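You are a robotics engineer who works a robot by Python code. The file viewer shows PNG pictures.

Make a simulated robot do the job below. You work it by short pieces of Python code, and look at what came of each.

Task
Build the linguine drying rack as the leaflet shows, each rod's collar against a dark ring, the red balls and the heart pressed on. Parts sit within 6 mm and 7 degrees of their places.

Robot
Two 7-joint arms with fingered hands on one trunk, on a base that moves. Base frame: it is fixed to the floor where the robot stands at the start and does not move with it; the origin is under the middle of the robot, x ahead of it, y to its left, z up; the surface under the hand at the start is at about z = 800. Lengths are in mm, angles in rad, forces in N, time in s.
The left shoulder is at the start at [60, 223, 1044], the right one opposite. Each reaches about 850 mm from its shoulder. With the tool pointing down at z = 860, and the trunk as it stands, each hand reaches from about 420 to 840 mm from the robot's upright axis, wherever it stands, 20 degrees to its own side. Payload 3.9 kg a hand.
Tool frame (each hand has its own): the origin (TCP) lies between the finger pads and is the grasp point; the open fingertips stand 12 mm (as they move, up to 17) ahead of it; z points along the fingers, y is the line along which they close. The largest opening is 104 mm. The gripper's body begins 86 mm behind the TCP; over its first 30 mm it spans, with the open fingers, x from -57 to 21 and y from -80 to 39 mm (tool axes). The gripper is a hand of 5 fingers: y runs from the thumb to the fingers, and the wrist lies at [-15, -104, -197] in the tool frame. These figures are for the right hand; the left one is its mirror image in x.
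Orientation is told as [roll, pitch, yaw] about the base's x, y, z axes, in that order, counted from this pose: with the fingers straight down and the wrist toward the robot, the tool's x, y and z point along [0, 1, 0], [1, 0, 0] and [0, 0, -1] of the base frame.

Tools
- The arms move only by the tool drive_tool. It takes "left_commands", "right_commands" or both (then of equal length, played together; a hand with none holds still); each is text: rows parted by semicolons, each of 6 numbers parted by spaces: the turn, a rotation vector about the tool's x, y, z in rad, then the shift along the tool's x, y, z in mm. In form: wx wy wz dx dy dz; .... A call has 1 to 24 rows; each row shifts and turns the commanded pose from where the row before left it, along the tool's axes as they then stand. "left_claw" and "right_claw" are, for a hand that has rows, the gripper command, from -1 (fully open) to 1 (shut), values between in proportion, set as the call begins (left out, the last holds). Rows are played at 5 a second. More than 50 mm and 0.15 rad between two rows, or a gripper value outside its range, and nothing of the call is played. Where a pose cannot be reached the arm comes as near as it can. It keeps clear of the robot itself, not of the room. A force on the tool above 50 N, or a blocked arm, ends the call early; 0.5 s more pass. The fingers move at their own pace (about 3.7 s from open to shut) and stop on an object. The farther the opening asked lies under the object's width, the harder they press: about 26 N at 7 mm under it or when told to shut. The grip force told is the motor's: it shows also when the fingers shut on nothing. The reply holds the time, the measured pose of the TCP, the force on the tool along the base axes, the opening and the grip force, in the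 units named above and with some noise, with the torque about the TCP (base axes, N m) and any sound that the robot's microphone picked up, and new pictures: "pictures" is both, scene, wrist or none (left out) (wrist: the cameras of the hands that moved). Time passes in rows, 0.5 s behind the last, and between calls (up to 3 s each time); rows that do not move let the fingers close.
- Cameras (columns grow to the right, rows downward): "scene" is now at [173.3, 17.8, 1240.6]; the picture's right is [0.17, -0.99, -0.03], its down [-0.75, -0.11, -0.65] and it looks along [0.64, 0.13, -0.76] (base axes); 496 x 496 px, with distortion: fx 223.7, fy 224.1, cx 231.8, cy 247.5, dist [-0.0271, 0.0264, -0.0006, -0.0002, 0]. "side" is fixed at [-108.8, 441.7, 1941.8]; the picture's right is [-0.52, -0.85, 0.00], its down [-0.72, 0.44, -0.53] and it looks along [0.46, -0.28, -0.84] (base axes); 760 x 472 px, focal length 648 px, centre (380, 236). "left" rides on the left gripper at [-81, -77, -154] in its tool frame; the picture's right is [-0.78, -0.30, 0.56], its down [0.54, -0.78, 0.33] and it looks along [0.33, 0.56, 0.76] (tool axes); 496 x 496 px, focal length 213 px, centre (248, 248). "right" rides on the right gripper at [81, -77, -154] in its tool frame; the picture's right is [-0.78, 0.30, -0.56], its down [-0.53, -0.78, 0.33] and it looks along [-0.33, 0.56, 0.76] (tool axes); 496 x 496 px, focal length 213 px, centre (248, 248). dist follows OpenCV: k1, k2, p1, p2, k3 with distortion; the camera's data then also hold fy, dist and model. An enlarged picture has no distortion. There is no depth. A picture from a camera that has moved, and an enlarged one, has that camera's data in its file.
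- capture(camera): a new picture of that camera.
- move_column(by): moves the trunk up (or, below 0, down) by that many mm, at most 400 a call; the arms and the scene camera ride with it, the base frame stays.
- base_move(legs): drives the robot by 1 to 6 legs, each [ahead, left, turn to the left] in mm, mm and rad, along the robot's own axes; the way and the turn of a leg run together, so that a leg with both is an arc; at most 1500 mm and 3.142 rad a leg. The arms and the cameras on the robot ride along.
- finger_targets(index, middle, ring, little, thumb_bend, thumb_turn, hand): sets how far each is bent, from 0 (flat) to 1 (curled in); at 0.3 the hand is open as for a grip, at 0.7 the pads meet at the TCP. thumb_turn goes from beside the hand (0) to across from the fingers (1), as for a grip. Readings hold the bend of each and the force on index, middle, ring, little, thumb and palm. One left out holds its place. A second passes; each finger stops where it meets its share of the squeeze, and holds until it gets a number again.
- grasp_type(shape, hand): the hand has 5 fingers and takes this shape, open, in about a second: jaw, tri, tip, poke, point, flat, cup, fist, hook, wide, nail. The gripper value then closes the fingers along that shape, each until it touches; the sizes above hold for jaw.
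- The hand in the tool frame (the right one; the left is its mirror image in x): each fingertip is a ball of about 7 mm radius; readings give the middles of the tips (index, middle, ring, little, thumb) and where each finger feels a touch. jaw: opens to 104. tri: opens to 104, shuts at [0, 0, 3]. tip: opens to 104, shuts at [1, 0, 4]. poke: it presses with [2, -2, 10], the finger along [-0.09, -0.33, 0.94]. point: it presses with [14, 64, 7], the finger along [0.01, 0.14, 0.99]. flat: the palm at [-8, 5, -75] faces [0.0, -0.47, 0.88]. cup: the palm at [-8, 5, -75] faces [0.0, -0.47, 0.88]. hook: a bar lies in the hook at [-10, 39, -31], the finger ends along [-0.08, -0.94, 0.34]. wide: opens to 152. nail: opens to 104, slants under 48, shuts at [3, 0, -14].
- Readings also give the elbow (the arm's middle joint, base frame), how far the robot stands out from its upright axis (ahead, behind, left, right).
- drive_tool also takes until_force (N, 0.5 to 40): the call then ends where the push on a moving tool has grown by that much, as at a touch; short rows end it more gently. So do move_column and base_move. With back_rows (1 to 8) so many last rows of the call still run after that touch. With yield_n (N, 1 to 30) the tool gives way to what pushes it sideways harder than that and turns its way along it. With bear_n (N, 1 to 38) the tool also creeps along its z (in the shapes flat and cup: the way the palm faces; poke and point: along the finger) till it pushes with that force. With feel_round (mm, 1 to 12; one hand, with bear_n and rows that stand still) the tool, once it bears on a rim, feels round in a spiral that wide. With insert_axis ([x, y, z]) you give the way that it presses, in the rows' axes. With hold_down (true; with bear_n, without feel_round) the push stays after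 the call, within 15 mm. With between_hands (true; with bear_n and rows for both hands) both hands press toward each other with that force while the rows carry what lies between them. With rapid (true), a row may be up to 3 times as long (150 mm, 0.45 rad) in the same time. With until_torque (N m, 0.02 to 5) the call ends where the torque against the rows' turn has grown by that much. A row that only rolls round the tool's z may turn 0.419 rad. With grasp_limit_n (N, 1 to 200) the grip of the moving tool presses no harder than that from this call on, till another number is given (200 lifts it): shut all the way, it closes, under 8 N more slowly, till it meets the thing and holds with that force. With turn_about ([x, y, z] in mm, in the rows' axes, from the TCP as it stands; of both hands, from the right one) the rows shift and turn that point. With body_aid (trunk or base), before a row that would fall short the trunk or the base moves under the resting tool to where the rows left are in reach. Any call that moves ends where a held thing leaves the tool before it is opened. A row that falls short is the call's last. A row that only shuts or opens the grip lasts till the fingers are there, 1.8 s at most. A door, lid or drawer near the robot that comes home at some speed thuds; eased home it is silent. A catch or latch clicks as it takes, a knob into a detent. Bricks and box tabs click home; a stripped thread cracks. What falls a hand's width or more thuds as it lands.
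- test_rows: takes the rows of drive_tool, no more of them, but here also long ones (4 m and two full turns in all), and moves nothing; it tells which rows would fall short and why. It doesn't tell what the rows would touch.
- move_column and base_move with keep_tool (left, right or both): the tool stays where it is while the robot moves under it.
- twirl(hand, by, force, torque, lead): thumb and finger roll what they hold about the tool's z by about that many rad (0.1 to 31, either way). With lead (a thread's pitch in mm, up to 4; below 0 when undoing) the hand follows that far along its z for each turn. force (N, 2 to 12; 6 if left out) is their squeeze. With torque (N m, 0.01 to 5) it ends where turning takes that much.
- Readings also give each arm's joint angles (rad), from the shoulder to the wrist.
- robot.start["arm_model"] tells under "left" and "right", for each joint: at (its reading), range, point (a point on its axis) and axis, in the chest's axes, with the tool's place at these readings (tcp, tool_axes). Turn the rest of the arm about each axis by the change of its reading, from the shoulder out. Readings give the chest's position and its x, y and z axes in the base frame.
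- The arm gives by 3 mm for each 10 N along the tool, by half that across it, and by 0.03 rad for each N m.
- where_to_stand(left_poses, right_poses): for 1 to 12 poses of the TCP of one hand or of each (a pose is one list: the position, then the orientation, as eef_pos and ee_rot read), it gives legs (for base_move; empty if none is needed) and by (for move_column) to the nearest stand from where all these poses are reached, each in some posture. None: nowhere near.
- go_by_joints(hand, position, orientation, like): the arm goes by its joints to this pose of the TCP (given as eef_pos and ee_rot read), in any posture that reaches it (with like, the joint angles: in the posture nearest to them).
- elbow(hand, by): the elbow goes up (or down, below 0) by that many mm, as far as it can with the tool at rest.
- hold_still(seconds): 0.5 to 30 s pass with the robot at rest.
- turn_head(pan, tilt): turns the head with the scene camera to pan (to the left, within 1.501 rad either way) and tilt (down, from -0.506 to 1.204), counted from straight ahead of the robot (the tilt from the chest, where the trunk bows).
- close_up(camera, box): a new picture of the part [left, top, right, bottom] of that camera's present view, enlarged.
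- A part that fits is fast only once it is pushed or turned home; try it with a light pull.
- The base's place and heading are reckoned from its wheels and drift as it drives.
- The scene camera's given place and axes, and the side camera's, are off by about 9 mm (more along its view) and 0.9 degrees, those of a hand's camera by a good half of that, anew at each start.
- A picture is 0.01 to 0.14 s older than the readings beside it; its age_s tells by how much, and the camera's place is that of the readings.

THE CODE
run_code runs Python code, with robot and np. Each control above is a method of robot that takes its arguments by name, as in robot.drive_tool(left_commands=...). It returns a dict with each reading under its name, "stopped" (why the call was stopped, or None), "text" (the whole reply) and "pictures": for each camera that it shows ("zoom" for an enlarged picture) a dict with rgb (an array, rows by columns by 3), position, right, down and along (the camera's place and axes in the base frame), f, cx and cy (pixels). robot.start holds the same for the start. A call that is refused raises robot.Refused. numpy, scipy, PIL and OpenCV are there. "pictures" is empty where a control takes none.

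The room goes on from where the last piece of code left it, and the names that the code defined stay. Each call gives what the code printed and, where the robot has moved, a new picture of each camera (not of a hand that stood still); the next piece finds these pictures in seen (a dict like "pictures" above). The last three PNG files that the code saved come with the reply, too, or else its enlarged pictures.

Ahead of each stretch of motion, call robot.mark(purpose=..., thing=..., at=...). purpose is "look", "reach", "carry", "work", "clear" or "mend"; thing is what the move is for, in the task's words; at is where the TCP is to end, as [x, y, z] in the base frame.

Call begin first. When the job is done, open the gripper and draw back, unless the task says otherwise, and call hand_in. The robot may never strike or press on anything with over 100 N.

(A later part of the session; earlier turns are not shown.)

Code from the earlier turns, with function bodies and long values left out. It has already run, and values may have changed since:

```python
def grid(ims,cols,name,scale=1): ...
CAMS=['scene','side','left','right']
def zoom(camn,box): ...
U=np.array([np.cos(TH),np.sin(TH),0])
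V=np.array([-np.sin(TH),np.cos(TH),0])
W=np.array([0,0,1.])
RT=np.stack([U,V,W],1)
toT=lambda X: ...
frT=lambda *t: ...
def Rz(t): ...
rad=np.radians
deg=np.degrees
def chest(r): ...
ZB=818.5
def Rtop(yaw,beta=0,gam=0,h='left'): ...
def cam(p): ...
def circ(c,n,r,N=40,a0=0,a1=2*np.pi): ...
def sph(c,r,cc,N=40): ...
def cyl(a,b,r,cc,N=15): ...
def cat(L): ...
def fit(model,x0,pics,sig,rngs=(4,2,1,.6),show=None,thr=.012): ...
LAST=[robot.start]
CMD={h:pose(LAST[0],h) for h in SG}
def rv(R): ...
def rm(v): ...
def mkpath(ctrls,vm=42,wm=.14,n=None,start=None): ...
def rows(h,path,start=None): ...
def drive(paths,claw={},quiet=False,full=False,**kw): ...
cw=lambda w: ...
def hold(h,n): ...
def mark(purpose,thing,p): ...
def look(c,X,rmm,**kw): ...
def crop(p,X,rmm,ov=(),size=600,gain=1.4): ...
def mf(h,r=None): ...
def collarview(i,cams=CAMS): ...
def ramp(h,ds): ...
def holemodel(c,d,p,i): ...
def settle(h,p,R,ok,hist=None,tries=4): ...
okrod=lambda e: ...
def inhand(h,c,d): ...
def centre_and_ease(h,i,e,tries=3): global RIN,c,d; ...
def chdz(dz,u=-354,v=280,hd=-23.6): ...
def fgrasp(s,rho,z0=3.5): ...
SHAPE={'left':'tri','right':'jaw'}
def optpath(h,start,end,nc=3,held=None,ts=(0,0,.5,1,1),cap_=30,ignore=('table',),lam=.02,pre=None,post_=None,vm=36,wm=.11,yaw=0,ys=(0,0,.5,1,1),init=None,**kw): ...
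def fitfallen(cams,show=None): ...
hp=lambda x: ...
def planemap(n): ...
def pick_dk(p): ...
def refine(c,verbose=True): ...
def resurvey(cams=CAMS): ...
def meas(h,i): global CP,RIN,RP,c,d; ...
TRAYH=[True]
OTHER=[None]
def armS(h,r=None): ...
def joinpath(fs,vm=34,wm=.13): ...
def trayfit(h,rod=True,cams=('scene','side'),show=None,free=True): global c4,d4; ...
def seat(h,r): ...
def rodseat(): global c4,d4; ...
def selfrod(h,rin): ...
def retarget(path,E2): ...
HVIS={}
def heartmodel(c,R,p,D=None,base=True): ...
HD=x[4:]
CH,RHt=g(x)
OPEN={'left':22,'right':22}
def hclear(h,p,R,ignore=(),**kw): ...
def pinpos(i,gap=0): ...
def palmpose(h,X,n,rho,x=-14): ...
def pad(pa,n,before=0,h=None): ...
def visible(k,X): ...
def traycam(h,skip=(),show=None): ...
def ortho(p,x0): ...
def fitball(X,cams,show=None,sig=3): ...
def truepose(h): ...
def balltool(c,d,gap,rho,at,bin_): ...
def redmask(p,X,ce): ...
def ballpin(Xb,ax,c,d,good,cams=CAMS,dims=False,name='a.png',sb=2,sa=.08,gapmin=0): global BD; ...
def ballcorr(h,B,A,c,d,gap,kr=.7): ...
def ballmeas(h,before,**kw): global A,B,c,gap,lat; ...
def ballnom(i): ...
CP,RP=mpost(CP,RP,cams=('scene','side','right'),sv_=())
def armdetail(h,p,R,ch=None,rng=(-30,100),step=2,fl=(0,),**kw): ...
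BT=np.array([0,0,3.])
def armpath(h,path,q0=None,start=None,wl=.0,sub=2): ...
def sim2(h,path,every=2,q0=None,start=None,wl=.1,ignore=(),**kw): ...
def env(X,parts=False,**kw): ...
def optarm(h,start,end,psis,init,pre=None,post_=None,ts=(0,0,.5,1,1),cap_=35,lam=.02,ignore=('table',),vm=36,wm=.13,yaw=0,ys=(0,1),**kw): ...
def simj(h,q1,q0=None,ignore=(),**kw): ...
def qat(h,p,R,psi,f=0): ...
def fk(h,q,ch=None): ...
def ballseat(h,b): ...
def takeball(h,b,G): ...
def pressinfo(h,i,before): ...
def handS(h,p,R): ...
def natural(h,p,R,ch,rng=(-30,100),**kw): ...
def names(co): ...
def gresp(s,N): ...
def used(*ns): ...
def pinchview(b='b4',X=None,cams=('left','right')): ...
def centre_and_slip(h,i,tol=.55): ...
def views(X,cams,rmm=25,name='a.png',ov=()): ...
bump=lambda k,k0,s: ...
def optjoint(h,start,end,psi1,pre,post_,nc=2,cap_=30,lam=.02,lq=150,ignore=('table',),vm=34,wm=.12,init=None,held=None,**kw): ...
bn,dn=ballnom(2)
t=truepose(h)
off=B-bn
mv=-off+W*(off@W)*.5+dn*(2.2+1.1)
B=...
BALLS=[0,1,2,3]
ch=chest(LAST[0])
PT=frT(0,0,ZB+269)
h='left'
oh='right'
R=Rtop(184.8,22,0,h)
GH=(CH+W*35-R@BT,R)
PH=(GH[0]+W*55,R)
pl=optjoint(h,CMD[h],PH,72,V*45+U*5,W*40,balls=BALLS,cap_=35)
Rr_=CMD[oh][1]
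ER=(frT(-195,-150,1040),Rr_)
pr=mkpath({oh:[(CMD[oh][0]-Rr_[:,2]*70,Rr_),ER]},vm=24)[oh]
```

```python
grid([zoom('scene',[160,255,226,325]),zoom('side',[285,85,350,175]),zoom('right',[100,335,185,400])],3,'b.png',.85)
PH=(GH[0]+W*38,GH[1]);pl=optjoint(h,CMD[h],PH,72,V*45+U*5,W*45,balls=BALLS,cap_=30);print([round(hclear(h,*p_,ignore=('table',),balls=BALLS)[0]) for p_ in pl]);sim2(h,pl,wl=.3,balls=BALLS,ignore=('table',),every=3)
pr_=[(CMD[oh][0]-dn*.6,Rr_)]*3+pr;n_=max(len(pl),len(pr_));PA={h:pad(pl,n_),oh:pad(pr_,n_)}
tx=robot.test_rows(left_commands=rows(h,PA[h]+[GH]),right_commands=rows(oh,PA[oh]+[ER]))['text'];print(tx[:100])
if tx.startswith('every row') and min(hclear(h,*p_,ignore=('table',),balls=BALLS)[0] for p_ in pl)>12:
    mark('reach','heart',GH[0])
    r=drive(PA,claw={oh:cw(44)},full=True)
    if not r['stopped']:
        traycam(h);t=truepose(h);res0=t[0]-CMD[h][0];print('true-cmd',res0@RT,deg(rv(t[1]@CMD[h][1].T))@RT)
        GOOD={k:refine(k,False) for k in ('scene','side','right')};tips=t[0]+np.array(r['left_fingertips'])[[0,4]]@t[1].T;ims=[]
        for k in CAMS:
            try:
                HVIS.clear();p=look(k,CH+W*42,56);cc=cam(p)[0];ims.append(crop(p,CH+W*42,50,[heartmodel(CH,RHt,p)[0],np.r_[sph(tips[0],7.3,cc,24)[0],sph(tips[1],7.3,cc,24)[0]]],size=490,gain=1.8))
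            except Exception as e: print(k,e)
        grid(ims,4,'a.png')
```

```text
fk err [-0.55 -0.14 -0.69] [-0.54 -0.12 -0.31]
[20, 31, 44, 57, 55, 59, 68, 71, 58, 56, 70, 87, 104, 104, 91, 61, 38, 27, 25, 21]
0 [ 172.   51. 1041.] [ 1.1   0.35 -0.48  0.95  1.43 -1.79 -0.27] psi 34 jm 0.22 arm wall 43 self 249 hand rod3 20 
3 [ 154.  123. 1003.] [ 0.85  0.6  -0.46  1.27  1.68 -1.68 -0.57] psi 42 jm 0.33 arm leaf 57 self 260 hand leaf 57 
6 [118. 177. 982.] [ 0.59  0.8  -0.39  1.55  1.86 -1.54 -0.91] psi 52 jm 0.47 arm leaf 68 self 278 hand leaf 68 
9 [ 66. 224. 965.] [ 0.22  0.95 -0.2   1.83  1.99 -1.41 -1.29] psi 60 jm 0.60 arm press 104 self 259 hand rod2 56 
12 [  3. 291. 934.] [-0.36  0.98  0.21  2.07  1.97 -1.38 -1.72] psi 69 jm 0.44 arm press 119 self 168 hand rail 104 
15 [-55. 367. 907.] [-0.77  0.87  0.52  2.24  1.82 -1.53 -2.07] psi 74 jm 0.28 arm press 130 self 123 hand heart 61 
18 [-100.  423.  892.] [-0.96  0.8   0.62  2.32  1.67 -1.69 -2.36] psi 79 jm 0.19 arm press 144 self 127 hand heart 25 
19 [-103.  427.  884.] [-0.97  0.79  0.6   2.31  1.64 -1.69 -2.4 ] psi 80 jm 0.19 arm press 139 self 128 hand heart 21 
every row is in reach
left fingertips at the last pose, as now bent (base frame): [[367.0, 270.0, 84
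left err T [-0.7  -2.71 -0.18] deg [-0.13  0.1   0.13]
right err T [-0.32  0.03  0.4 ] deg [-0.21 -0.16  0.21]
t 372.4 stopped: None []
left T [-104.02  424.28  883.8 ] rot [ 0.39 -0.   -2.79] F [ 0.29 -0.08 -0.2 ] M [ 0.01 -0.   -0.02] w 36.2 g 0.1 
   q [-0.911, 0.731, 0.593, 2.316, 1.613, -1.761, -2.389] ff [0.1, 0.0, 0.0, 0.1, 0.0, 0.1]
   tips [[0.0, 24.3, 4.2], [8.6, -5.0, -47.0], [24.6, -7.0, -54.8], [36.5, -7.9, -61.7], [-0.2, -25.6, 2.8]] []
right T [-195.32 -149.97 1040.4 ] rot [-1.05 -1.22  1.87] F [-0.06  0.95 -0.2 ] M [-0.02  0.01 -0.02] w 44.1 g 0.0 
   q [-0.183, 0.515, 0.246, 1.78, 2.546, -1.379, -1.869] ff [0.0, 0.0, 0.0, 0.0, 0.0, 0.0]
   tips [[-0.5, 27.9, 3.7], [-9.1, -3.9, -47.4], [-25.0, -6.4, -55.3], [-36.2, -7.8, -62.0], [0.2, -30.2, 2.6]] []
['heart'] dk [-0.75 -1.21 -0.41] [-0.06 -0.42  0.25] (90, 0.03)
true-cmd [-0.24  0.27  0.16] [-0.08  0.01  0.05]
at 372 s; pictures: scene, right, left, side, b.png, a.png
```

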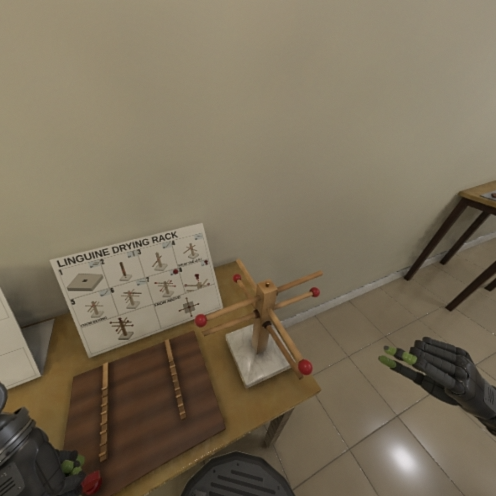

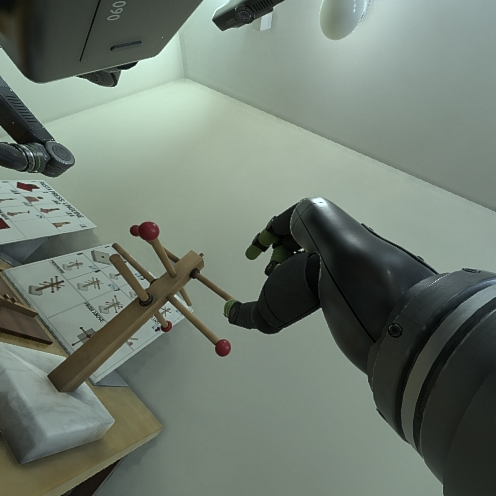

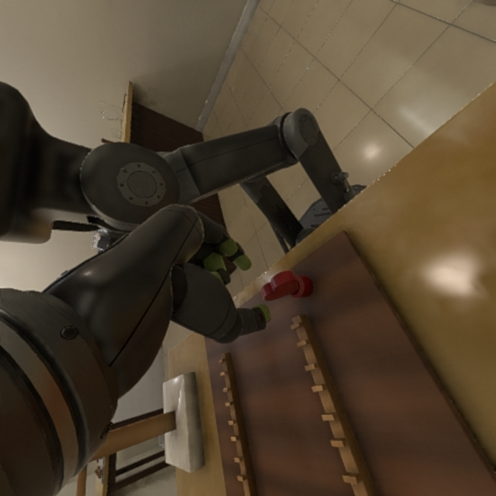

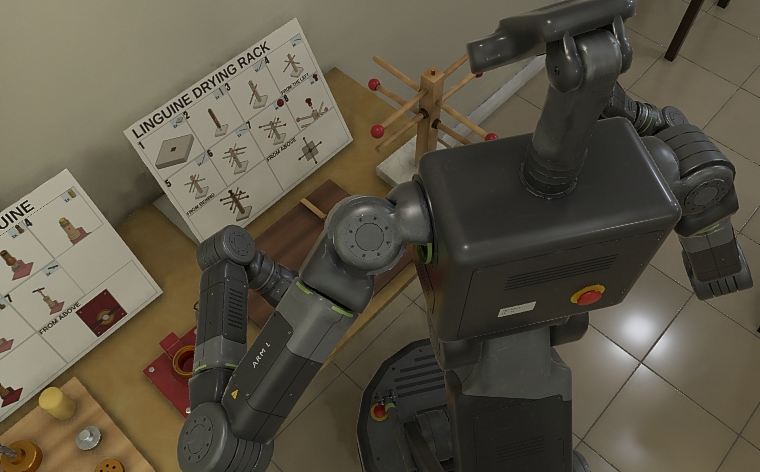

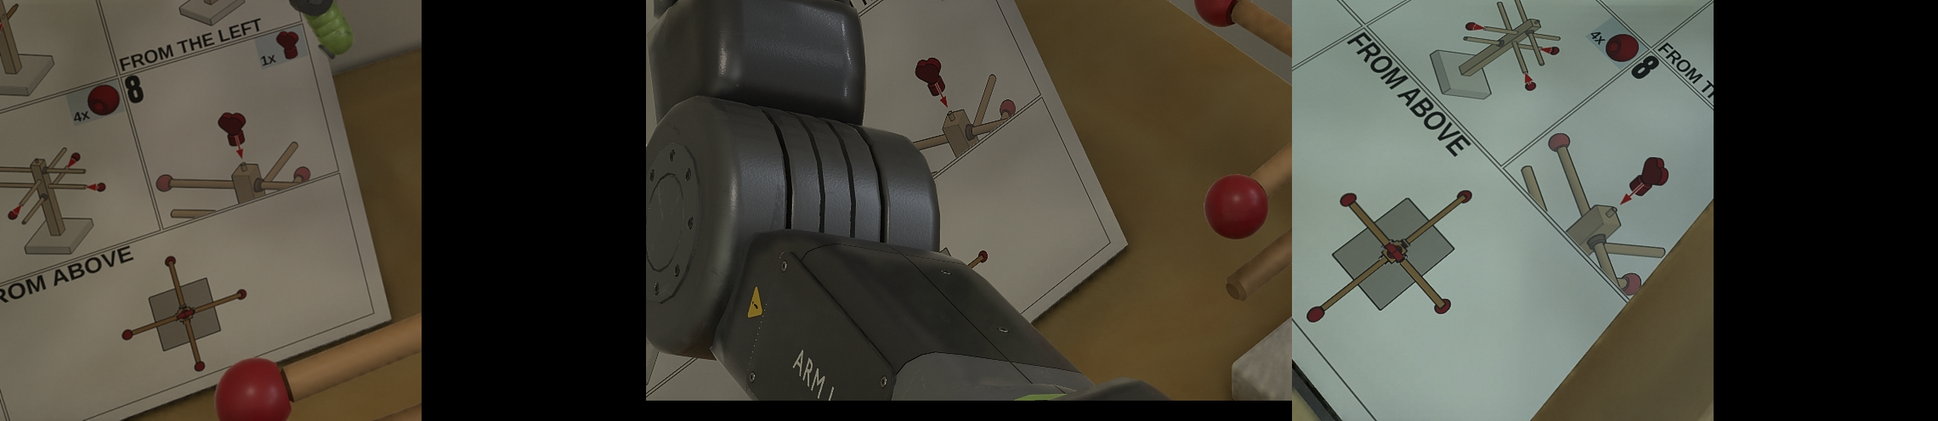

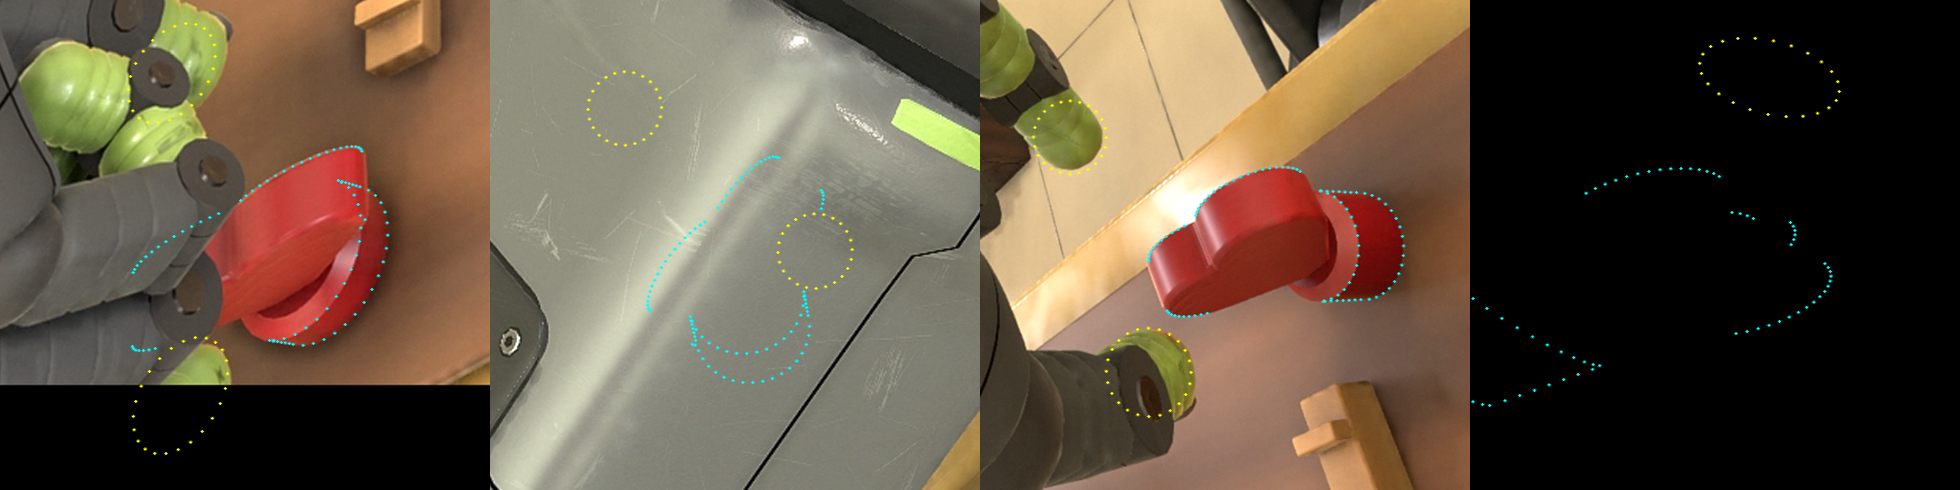

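```python
r=robot.grasp_type(shape='tri',hand=h);LAST[0]=r;SHAPE[h]='tri'
r=drive(mkpath({h:[(GH[0]-res0*.7,GH[1])]},n=13),claw={h:cw(22)},full=True);OPEN[h]=22
traycam(h);t=truepose(h);a=(CH+W*35-t[0])@t[1];print('in hand',a,deg(rv(t[1]@GH[1].T))@RT)
if not r['stopped'] and abs(a[1])<2 and np.linalg.norm(a-BT)<3.5:
    r=drive({h:hold(h,3)},claw={h:1},grasp_limit_n=14,full=True);print(seat(h,r))
def fitheart(C0,R0_,cams,name='a.png',sp_=2,sr=.05):
    pics=[look(k,C0+R0_[:,2]*25,36) for k in cams];HVIS.clear();g=lambda x:(C0+x[:3],rm(x[3:])@R0_)
    x=fit(lambda x,p:heartmodel(*g(x),p),np.zeros(6),pics,[sp_]*3+[sr]*3,rngs=(3,1.5,.8,.5));C_,R_=g(x);print('heart',toT(C_),deg(rv(RT.T@R_)),fit.q)
    if name: grid([crop(p,C0+R0_[:,2]*25,33,[heartmodel(C_,R_,p)[0]],size=min(650,1960//len(pics)),gain=1.8) for p in pics],len(pics),name)
    return C_,R_
refine('scene',False);CHn,RHn=fitheart(CH,RHt,['left','scene'])
```

```text
left err T [-1.07 -0.18  0.63] deg [-0.18  0.1   0.13]
t 376.4 stopped: None []
left T [-104.22  426.61  846.5 ] rot [ 0.39 -0.   -2.79] F [-0.    1.14 -0.4 ] M [0.01 0.02 0.03] w 22.1 g 0.1 
   q [-0.878, 0.719, 0.476, 2.231, 1.522, -1.703, -2.459] ff [0.0, 0.1, 0.1, 0.1, 0.0, 0.0]
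   tips [[-9.1, 17.7, 3.9], [8.2, 18.5, 4.2], [24.6, -7.0, -54.8], [37.2, -7.7, -61.6], [-0.1, -19.0, 3.0]] []
['heart'] dk [ 0.15 -0.08 -0.91] [-0.35  0.09  0.62] (88, 0.05)
in hand [-0.63 -0.28  3.34] [-0.21  0.06  0.04]
left err T [-0.97 -0.21  0.53] deg [-0.18  0.1   0.13]
t 378.3 stopped: None []
left T [-104.12  426.58  846.4 ] rot [ 0.39 -0.   -2.79] F [-0.1  -0.39  1.1 ] M [-0.03  0.05  0.  ] w 7.9 g 13.4 
   q [-0.878, 0.719, 0.476, 2.231, 1.522, -1.703, -2.459] ff [5.9, 6.8, 0.0, 0.1, 12.8, 0.0]
   tips [[-8.4, 12.2, 4.4], [8.6, 10.6, 4.1], [24.8, -6.8, -63.4], [36.0, -6.3, -67.6], [-0.2, -10.2, 3.0]] [('left_touch', [[-9.1, 7.2, 3.1], [9.6, 5.9, 2.3], None, None, [-0.4, -4.8, 3.5]])]
([-1.3, -1.8, 0.5], [3.1, 2.3, 3.5])
heart [-103.76  425.62  808.72] [-0.25 -1.63  8.67] (133, 0.08)
at 378 s; pictures: scene, left, side, a.png
```

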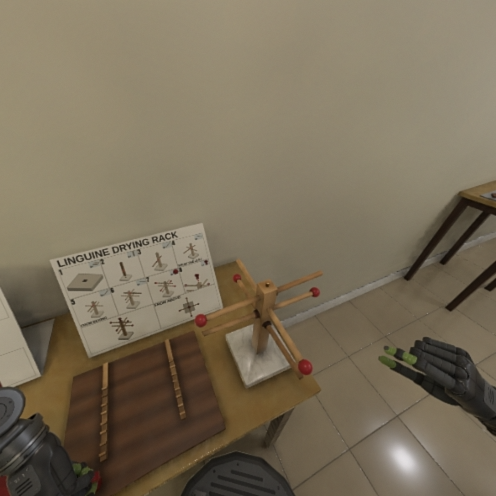

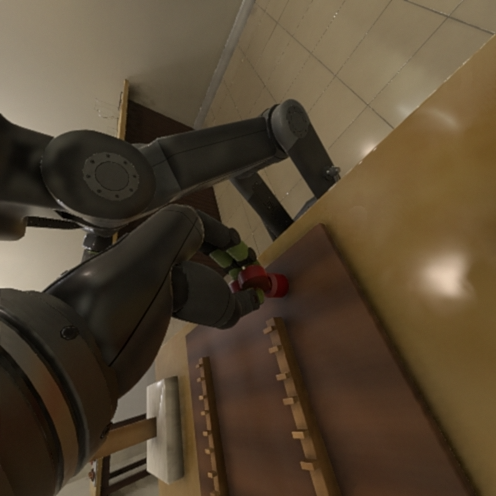

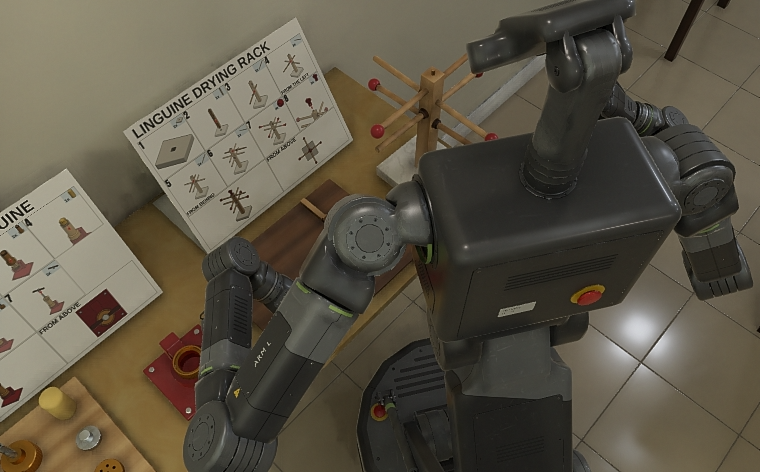

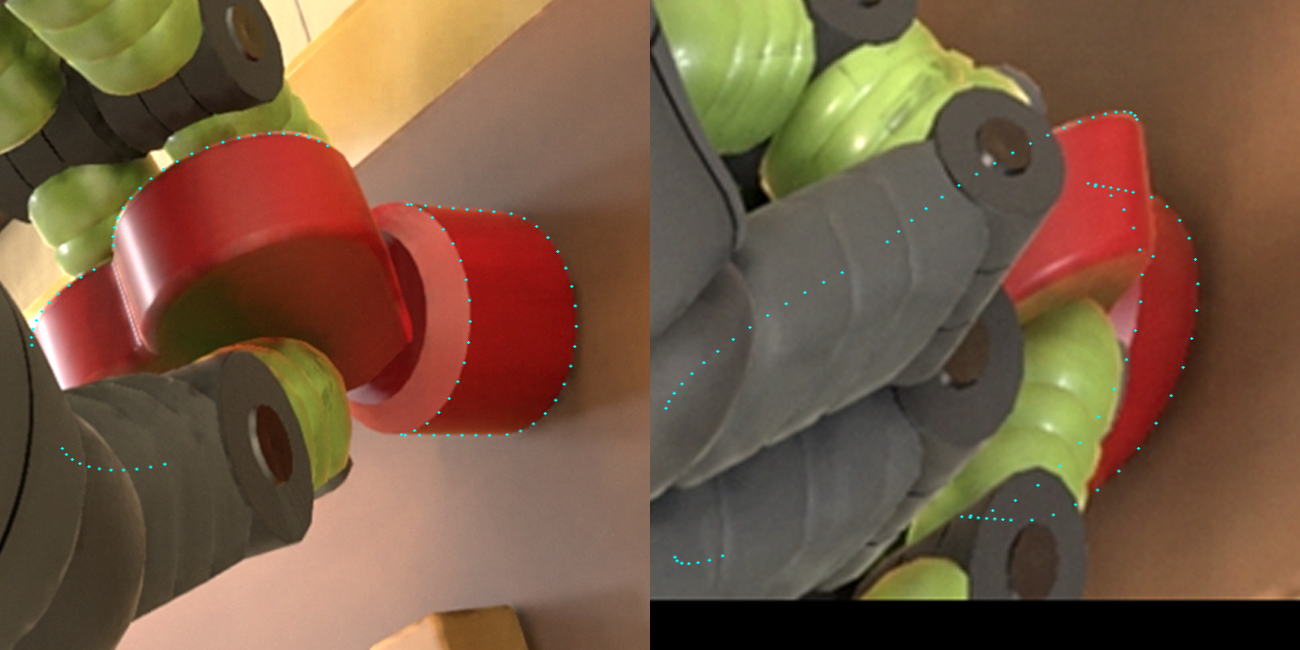

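```python
t=truepose(h);HIN=((CHn-t[0])@t[1],t[1].T@RHn);TRAYH[0]=False;OPEN[h]=9;OTHER[0]=armS('right')
def hearttool(gap_): R=RP@HIN[1].T;return CP+RP[:,2]*(281+gap_)-R@HIN[0],R
E=hearttool(11);held=(np.array([HIN[0]+HIN[1]@x for x in ([0,0,7],[0,9,39],[0,-9,39])]),np.array([14,13,13.]))
path=optjoint(h,CMD[h],E,55,W*50,W*35+V*20,balls=BALLS,cap_=35,held=held)
print(len(path));sim2(h,path,wl=.3,balls=BALLS,ignore=('table',))
print([round(min((v-held[1]).min() for k,v in env(p_+held[0]@R_.T,parts=True,balls=BALLS).items() if k!='table')) for p_,R_ in path]);print([round(deg(np.arccos((R_@HIN[1])[2,2]))) for p_,R_ in path])
```

```text
fk err [-0.63 -0.14 -0.32] [-0.08 -0.15 -0.48]
21
0 [-107.  417.  857.] [-0.87  0.76  0.46  2.23  1.59 -1.69 -2.43] psi 78 jm 0.28 arm press 111 self 121 hand rail 31 
2 [-127.  362.  883.] [-0.72  0.85  0.28  2.21  1.81 -1.65 -2.36] psi 76 jm 0.30 arm press 109 self 79 hand press 62 
4 [-135.  310.  922.] [-0.47  0.94  0.04  2.19  2.02 -1.61 -2.3 ] psi 73 jm 0.33 arm press 111 self 52 hand press 109 
6 [-125.  267.  970.] [-0.15  0.96 -0.16  2.18  2.16 -1.61 -2.23] psi 66 jm 0.33 arm press 101 self 59 hand ball4 135 
8 [-104.  230. 1020.] [ 0.17  0.94 -0.29  2.19  2.23 -1.62 -2.14] psi 60 jm 0.33 arm press 99 self 85 hand ball4 93 
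10 [ -78.  195. 1069.] [ 0.46  0.91 -0.38  2.18  2.24 -1.6  -2.05] psi 56 jm 0.34 arm press 116 self 120 hand ball4 50 
12 [ -53.  157. 1116.] [ 0.73  0.86 -0.47  2.13  2.22 -1.57 -1.95] psi 53 jm 0.38 arm press 148 self 157 hand ball4 42 
14 [ -33.  113. 1161.] [ 0.99  0.76 -0.59  2.02  2.18 -1.57 -1.83] psi 52 jm 0.44 arm leaf 192 self 194 hand ball4 79 
16 [ -19.   57. 1188.] [ 1.25  0.59 -0.77  1.8   2.14 -1.6  -1.67] psi 55 jm 0.41 arm ball4 191 self 232 hand post 78 
18 [  -6.   15. 1177.] [ 1.42  0.46 -0.98  1.58  2.11 -1.63 -1.57] psi 62 jm 0.38 arm ball4 184 self 269 hand post 53 
20 [   1.   -0. 1157.] [ 1.46  0.42 -1.09  1.49  2.11 -1.62 -1.56] psi 67 jm 0.39 arm ball4 179 self 274 hand post 34 
[19, 46, 78, 104, 102, 109, 122, 132, 109, 84, 63, 46, 35, 42, 54, 59, 45, 34, 22, 11, 3]
code234:6: RuntimeWarning: invalid value encountered in arccos
  print([round(min((v-held[1]).min() for k,v in env(p_+held[0]@R_.T,parts=True,balls=BALLS).items() if k!='table')) for p_,R_ in path]);print([round(deg(np.arccos((R_@HIN[1])[2,2]))) for p_,R_ in path])
Traceback (most recent call last):
  File "code234", line 6, in <module>
    print([round(min((v-held[1]).min() for k,v in env(p_+held[0]@R_.T,parts=True,balls=BALLS).items() if k!='table')) for p_,R_ in path]);print([round(deg(np.arccos((R_@HIN[1])[2,2]))) for p_,R_ in path])
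                                                                                                                                                 ~~~~~^^^^^^^^^^^^^^^^^^^^^^^^^^^^^^^^^^
ValueError: cannot convert float NaN to integer
at 378 s; pictures: none, as the robot has not moved
```

```python
path=[(CMD[h][0]+W*4,CMD[h][1]),(path[0][0]+W*4,path[0][1])]+path[1:]
tx=robot.test_rows(left_commands=rows(h,path))['text'];print(tx[:60])
def fitpeg(cams,name='b.png'):
    P0=CP+RP[:,2]*281;pics=[look(k,P0-W*6,16) for k in cams]
    def m(x,p):
        cc=cam(p)[0];L=[cyl(x-W*(9 if cc[2]>x[2] else 5),x-W*1.5,3.97,cc,8)]
        if cc[2]>x[2]: L.append(circ(x,W,3.1,20))
        return cat(L)
    x=fit(m,P0,pics,[1,1,1],rngs=(1.5,.8,.45));print('peg',toT(x),fit.q)
    if name: grid([crop(p,P0-W*4,14,[m(x,p)[0]],size=480,gain=1.8) for p in pics],len(pics),name)
    return x
if tx.startswith('every row'):
    mark('carry','heart',hearttool(-12)[0])
    r=drive({h:path},full=True);print(seat(h,r))
    GOOD={k:refine(k,False) for k in CAMS};print(GOOD);t=truepose(h)
    CHn,RHn=fitheart(t[0]+t[1]@HIN[0],t[1]@HIN[1],CAMS);PEG=fitpeg(CAMS);print('socket - peg',(CHn-PEG)@RT)
```

```text
every row is in reach
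left fingertips at the last pose, as n
left err T [-2.24 -1.47  0.56] deg [-0.19 -0.17 -0.16]
t 383.8 stopped: None []
left T [  -1.35   -1.59 1158.  ] rot [ 0.39 -0.03 -2.94] F [0.14 0.89 0.5 ] M [-0.   -0.01 -0.01] w 8.5 g 13.9 
   q [1.337, 0.351, -0.871, 1.522, 1.967, -1.749, -1.471] ff [7.1, 6.1, 0.0, 0.0, 13.2, 0.0]
   tips [[-9.5, 11.9, 2.8], [8.6, 10.6, 4.1], [24.6, -4.5, -65.8], [36.6, -4.7, -69.7], [0.0, -10.5, 3.4]] [('left_touch', [[-8.5, 6.5, 2.6], [8.1, 6.3, 2.8], None, None, [0.2, -5.5, 2.4]])]
([-0.2, -1.3, -1.0], [2.6, 2.8, 2.4])
{'scene': True, 'side': True, 'left': True, 'right': True}
heart [  -0.87    0.29 1121.32] [-0.04  0.21  0.1 ] (320, 0.13)
peg [   0.2    -0.37 1108.19] (96, 0.17)
socket - peg [-1.06  0.66 13.13]
at 384 s; pictures: scene, left, side, a.png, b.png
```

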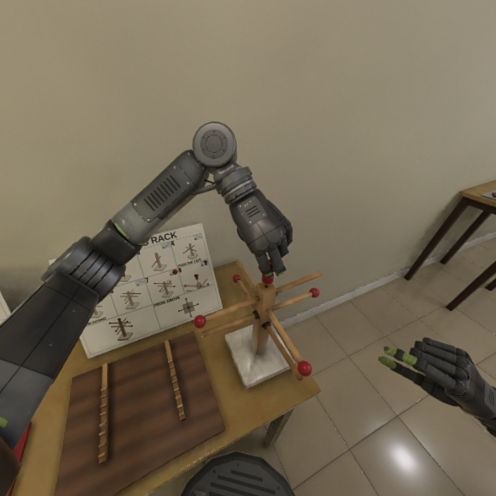

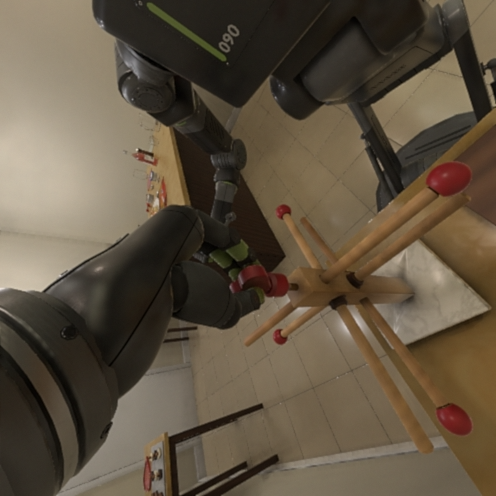

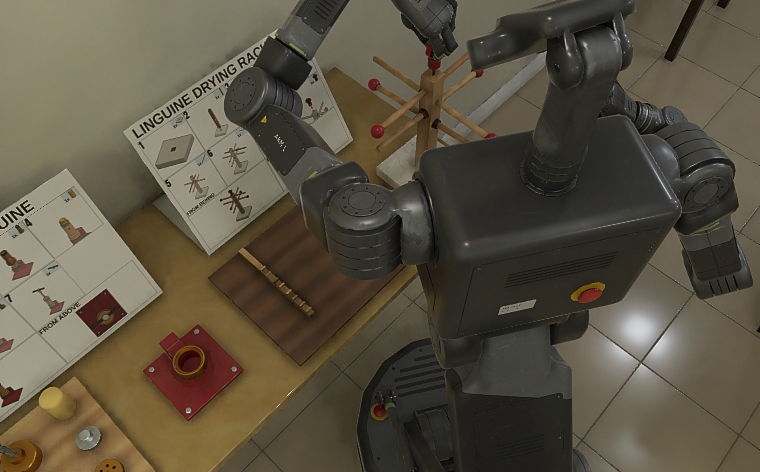

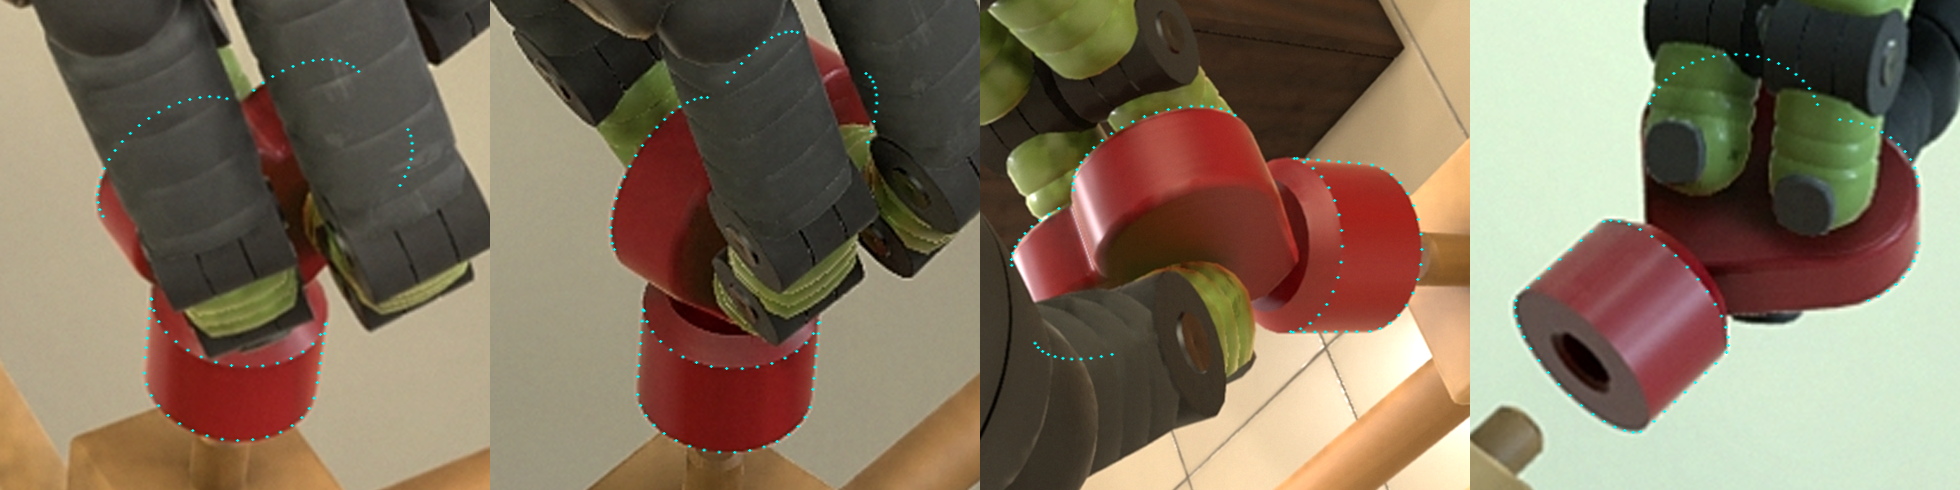

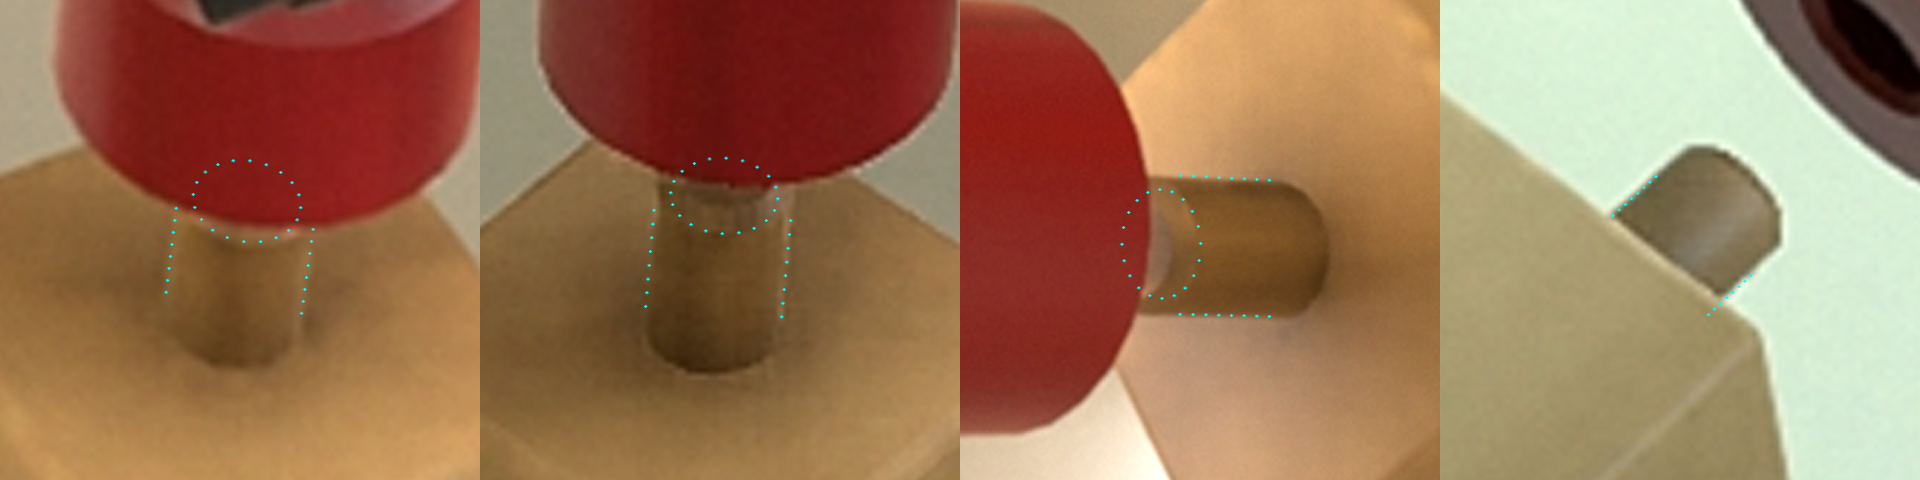

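```python
PEG[2]=1110.3
def heartmeas(before):
    global CHn,RHn
    for k in CAMS: refine(k,False)
    CHn,RHn=fitheart(CHn+CMD[h][0]-before[0],RHn,CAMS,sr=.02);print('socket - peg',(CHn-PEG)@RT,'F',mf(h))
before=CMD[h];mv=(PEG+W*2-CHn)*[.8,.8,1]
r=drive(mkpath({h:[(CMD[h][0]+mv,Rz(rad(.4))@CMD[h][1])]},n=3),full=True);heartmeas(before)
views(PEG,['right','left','side'],18,'b.png')
```

```text
left err T [-2.09  0.44  1.38] deg [-0.01 -0.18 -0.05]
t 384.8 stopped: None []
left T [  -0.35   -0.2  1149.8 ] rot [ 0.38 -0.03 -2.93] F [ 1.31  0.27 -0.3 ] M [-0.01  0.   -0.01] w 8.5 g 13.6 
   q [1.318, 0.358, -0.874, 1.532, 1.953, -1.737, -1.475] ff [7.1, 6.1, 0.0, 0.0, 13.2, 0.0]
   tips [[-9.5, 11.9, 2.8], [8.6, 10.6, 4.1], [24.6, -4.5, -65.8], [36.6, -4.7, -69.7], [0.0, -10.5, 3.4]] [('left_touch', [[-10.2, 6.7, 3.0], [9.2, 6.2, 3.0], None, None, [-0.3, -5.5, 3.8]])]
heart [  -0.33    0.39 1112.08] [ 0.07 -0.05  0.17] (313, 0.16)
socket - peg [-0.52  0.76  1.78] F [ 1.31  0.27 -0.3 ]
at 385 s; pictures: scene, left, side, a.png, b.png
```

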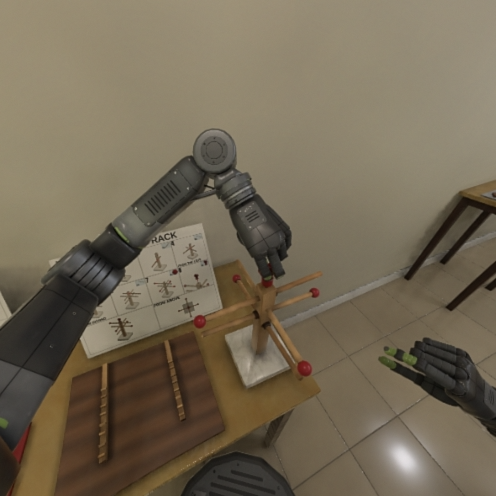

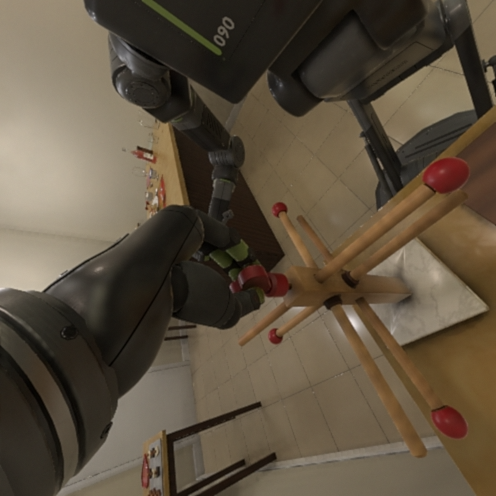

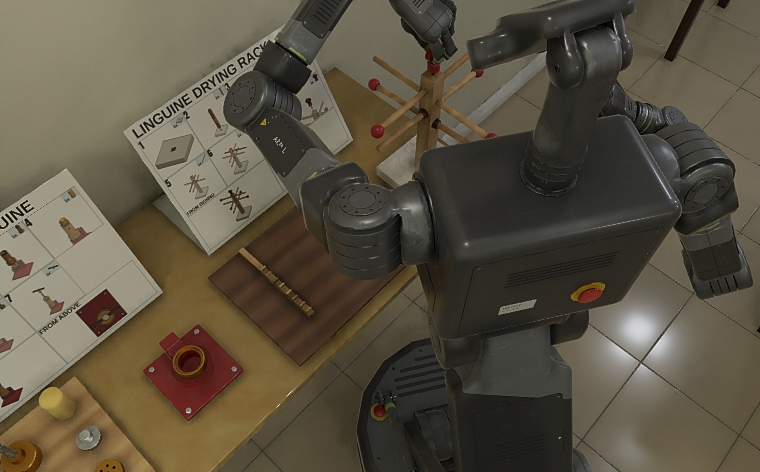

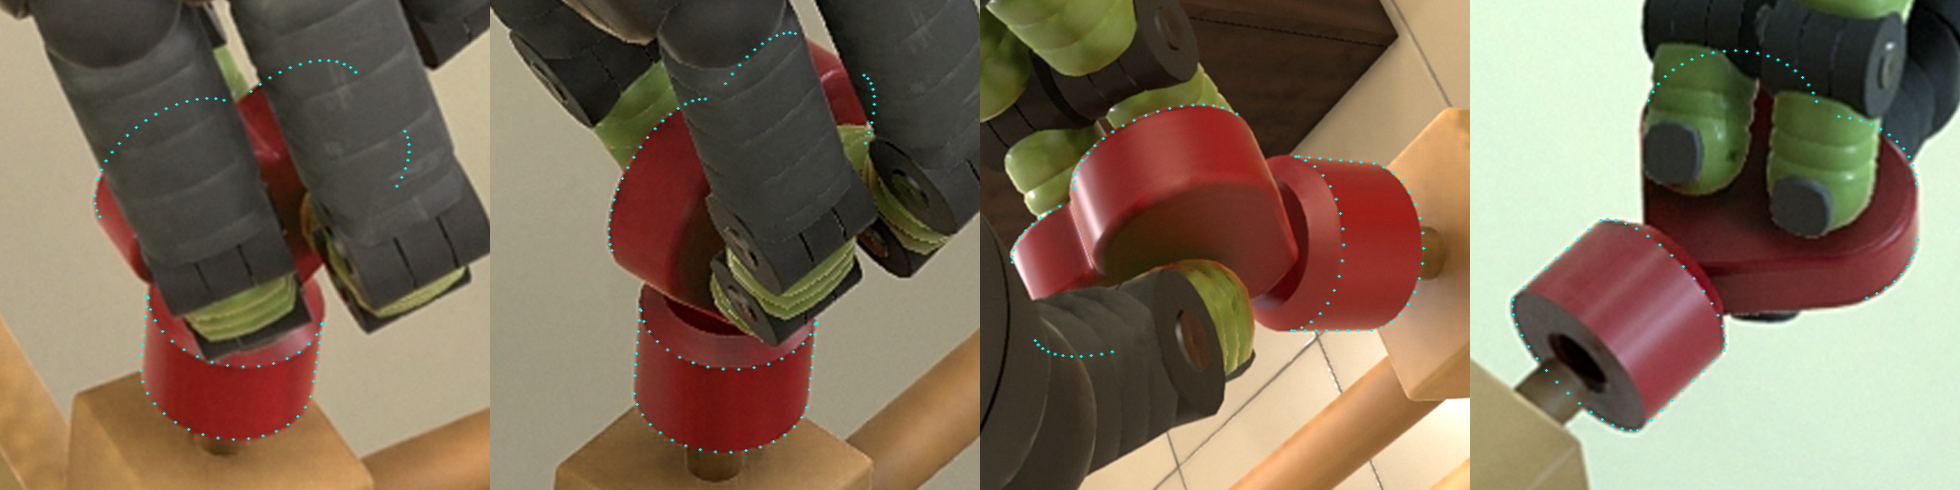

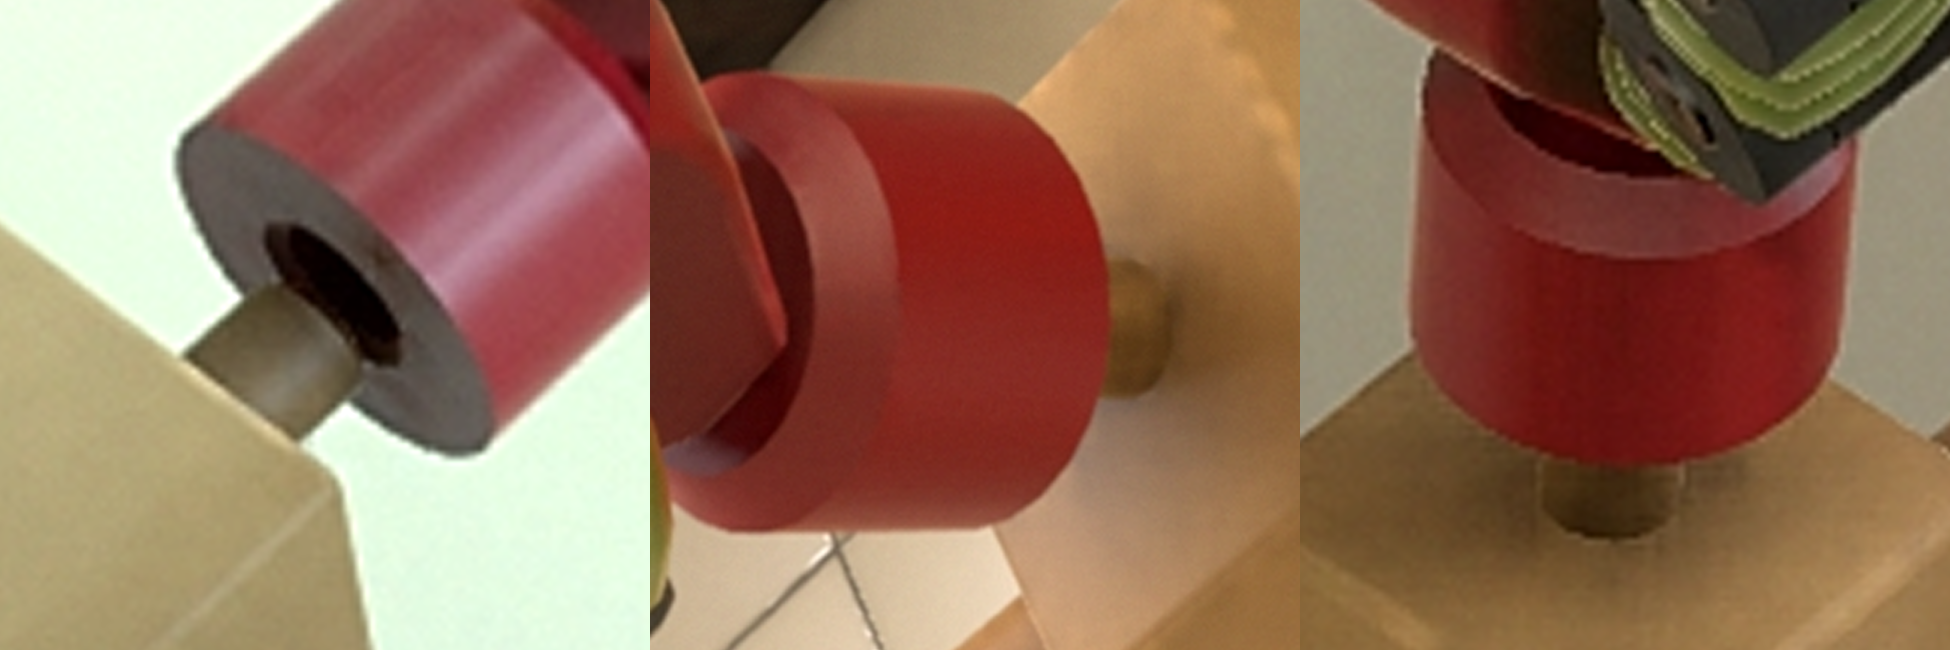

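```python
before=CMD[h];l=(PEG-CHn)*[.75,.75,0];mark('work','heart',CMD[h][0]+l-W*15)
r=drive({h:ramp(h,[l-W*x for x in (.6,2,3.8,6,8.5,10.5,11.5)])},until_force=3.5,full=True);heartmeas(before)
views(PEG-W*6,['right','left','side'],20,'b.png')
```

```text
left err T [-2.65  0.02 -0.02] deg [-0.01 -0.18 -0.05]
t 386.5 stopped: None []
left T [  -0.51   -1.19 1136.9 ] rot [ 0.38 -0.03 -2.93] F [-0.53 -0.06 -0.7 ] M [0.01 0.01 0.02] w 8.5 g 13.5 
   q [1.293, 0.361, -0.881, 1.539, 1.937, -1.726, -1.489] ff [7.2, 6.0, 0.0, 0.0, 13.2, 0.0]
   tips [[-9.5, 11.9, 2.8], [8.6, 10.6, 4.1], [24.6, -4.5, -65.8], [36.6, -4.7, -69.7], [0.0, -10.5, 3.4]] [('left_touch', [[-9.2, 7.5, 2.8], [8.9, 6.5, 2.7], None, None, [0.4, -4.8, 3.4]])]
heart [  -0.1     0.   1100.74] [0.4  0.09 0.17] (294, 0.15)
socket - peg [-0.29  0.37 -9.56] F [-0.53 -0.06 -0.7 ]
at 387 s; pictures: scene, left, side, a.png, b.png
```

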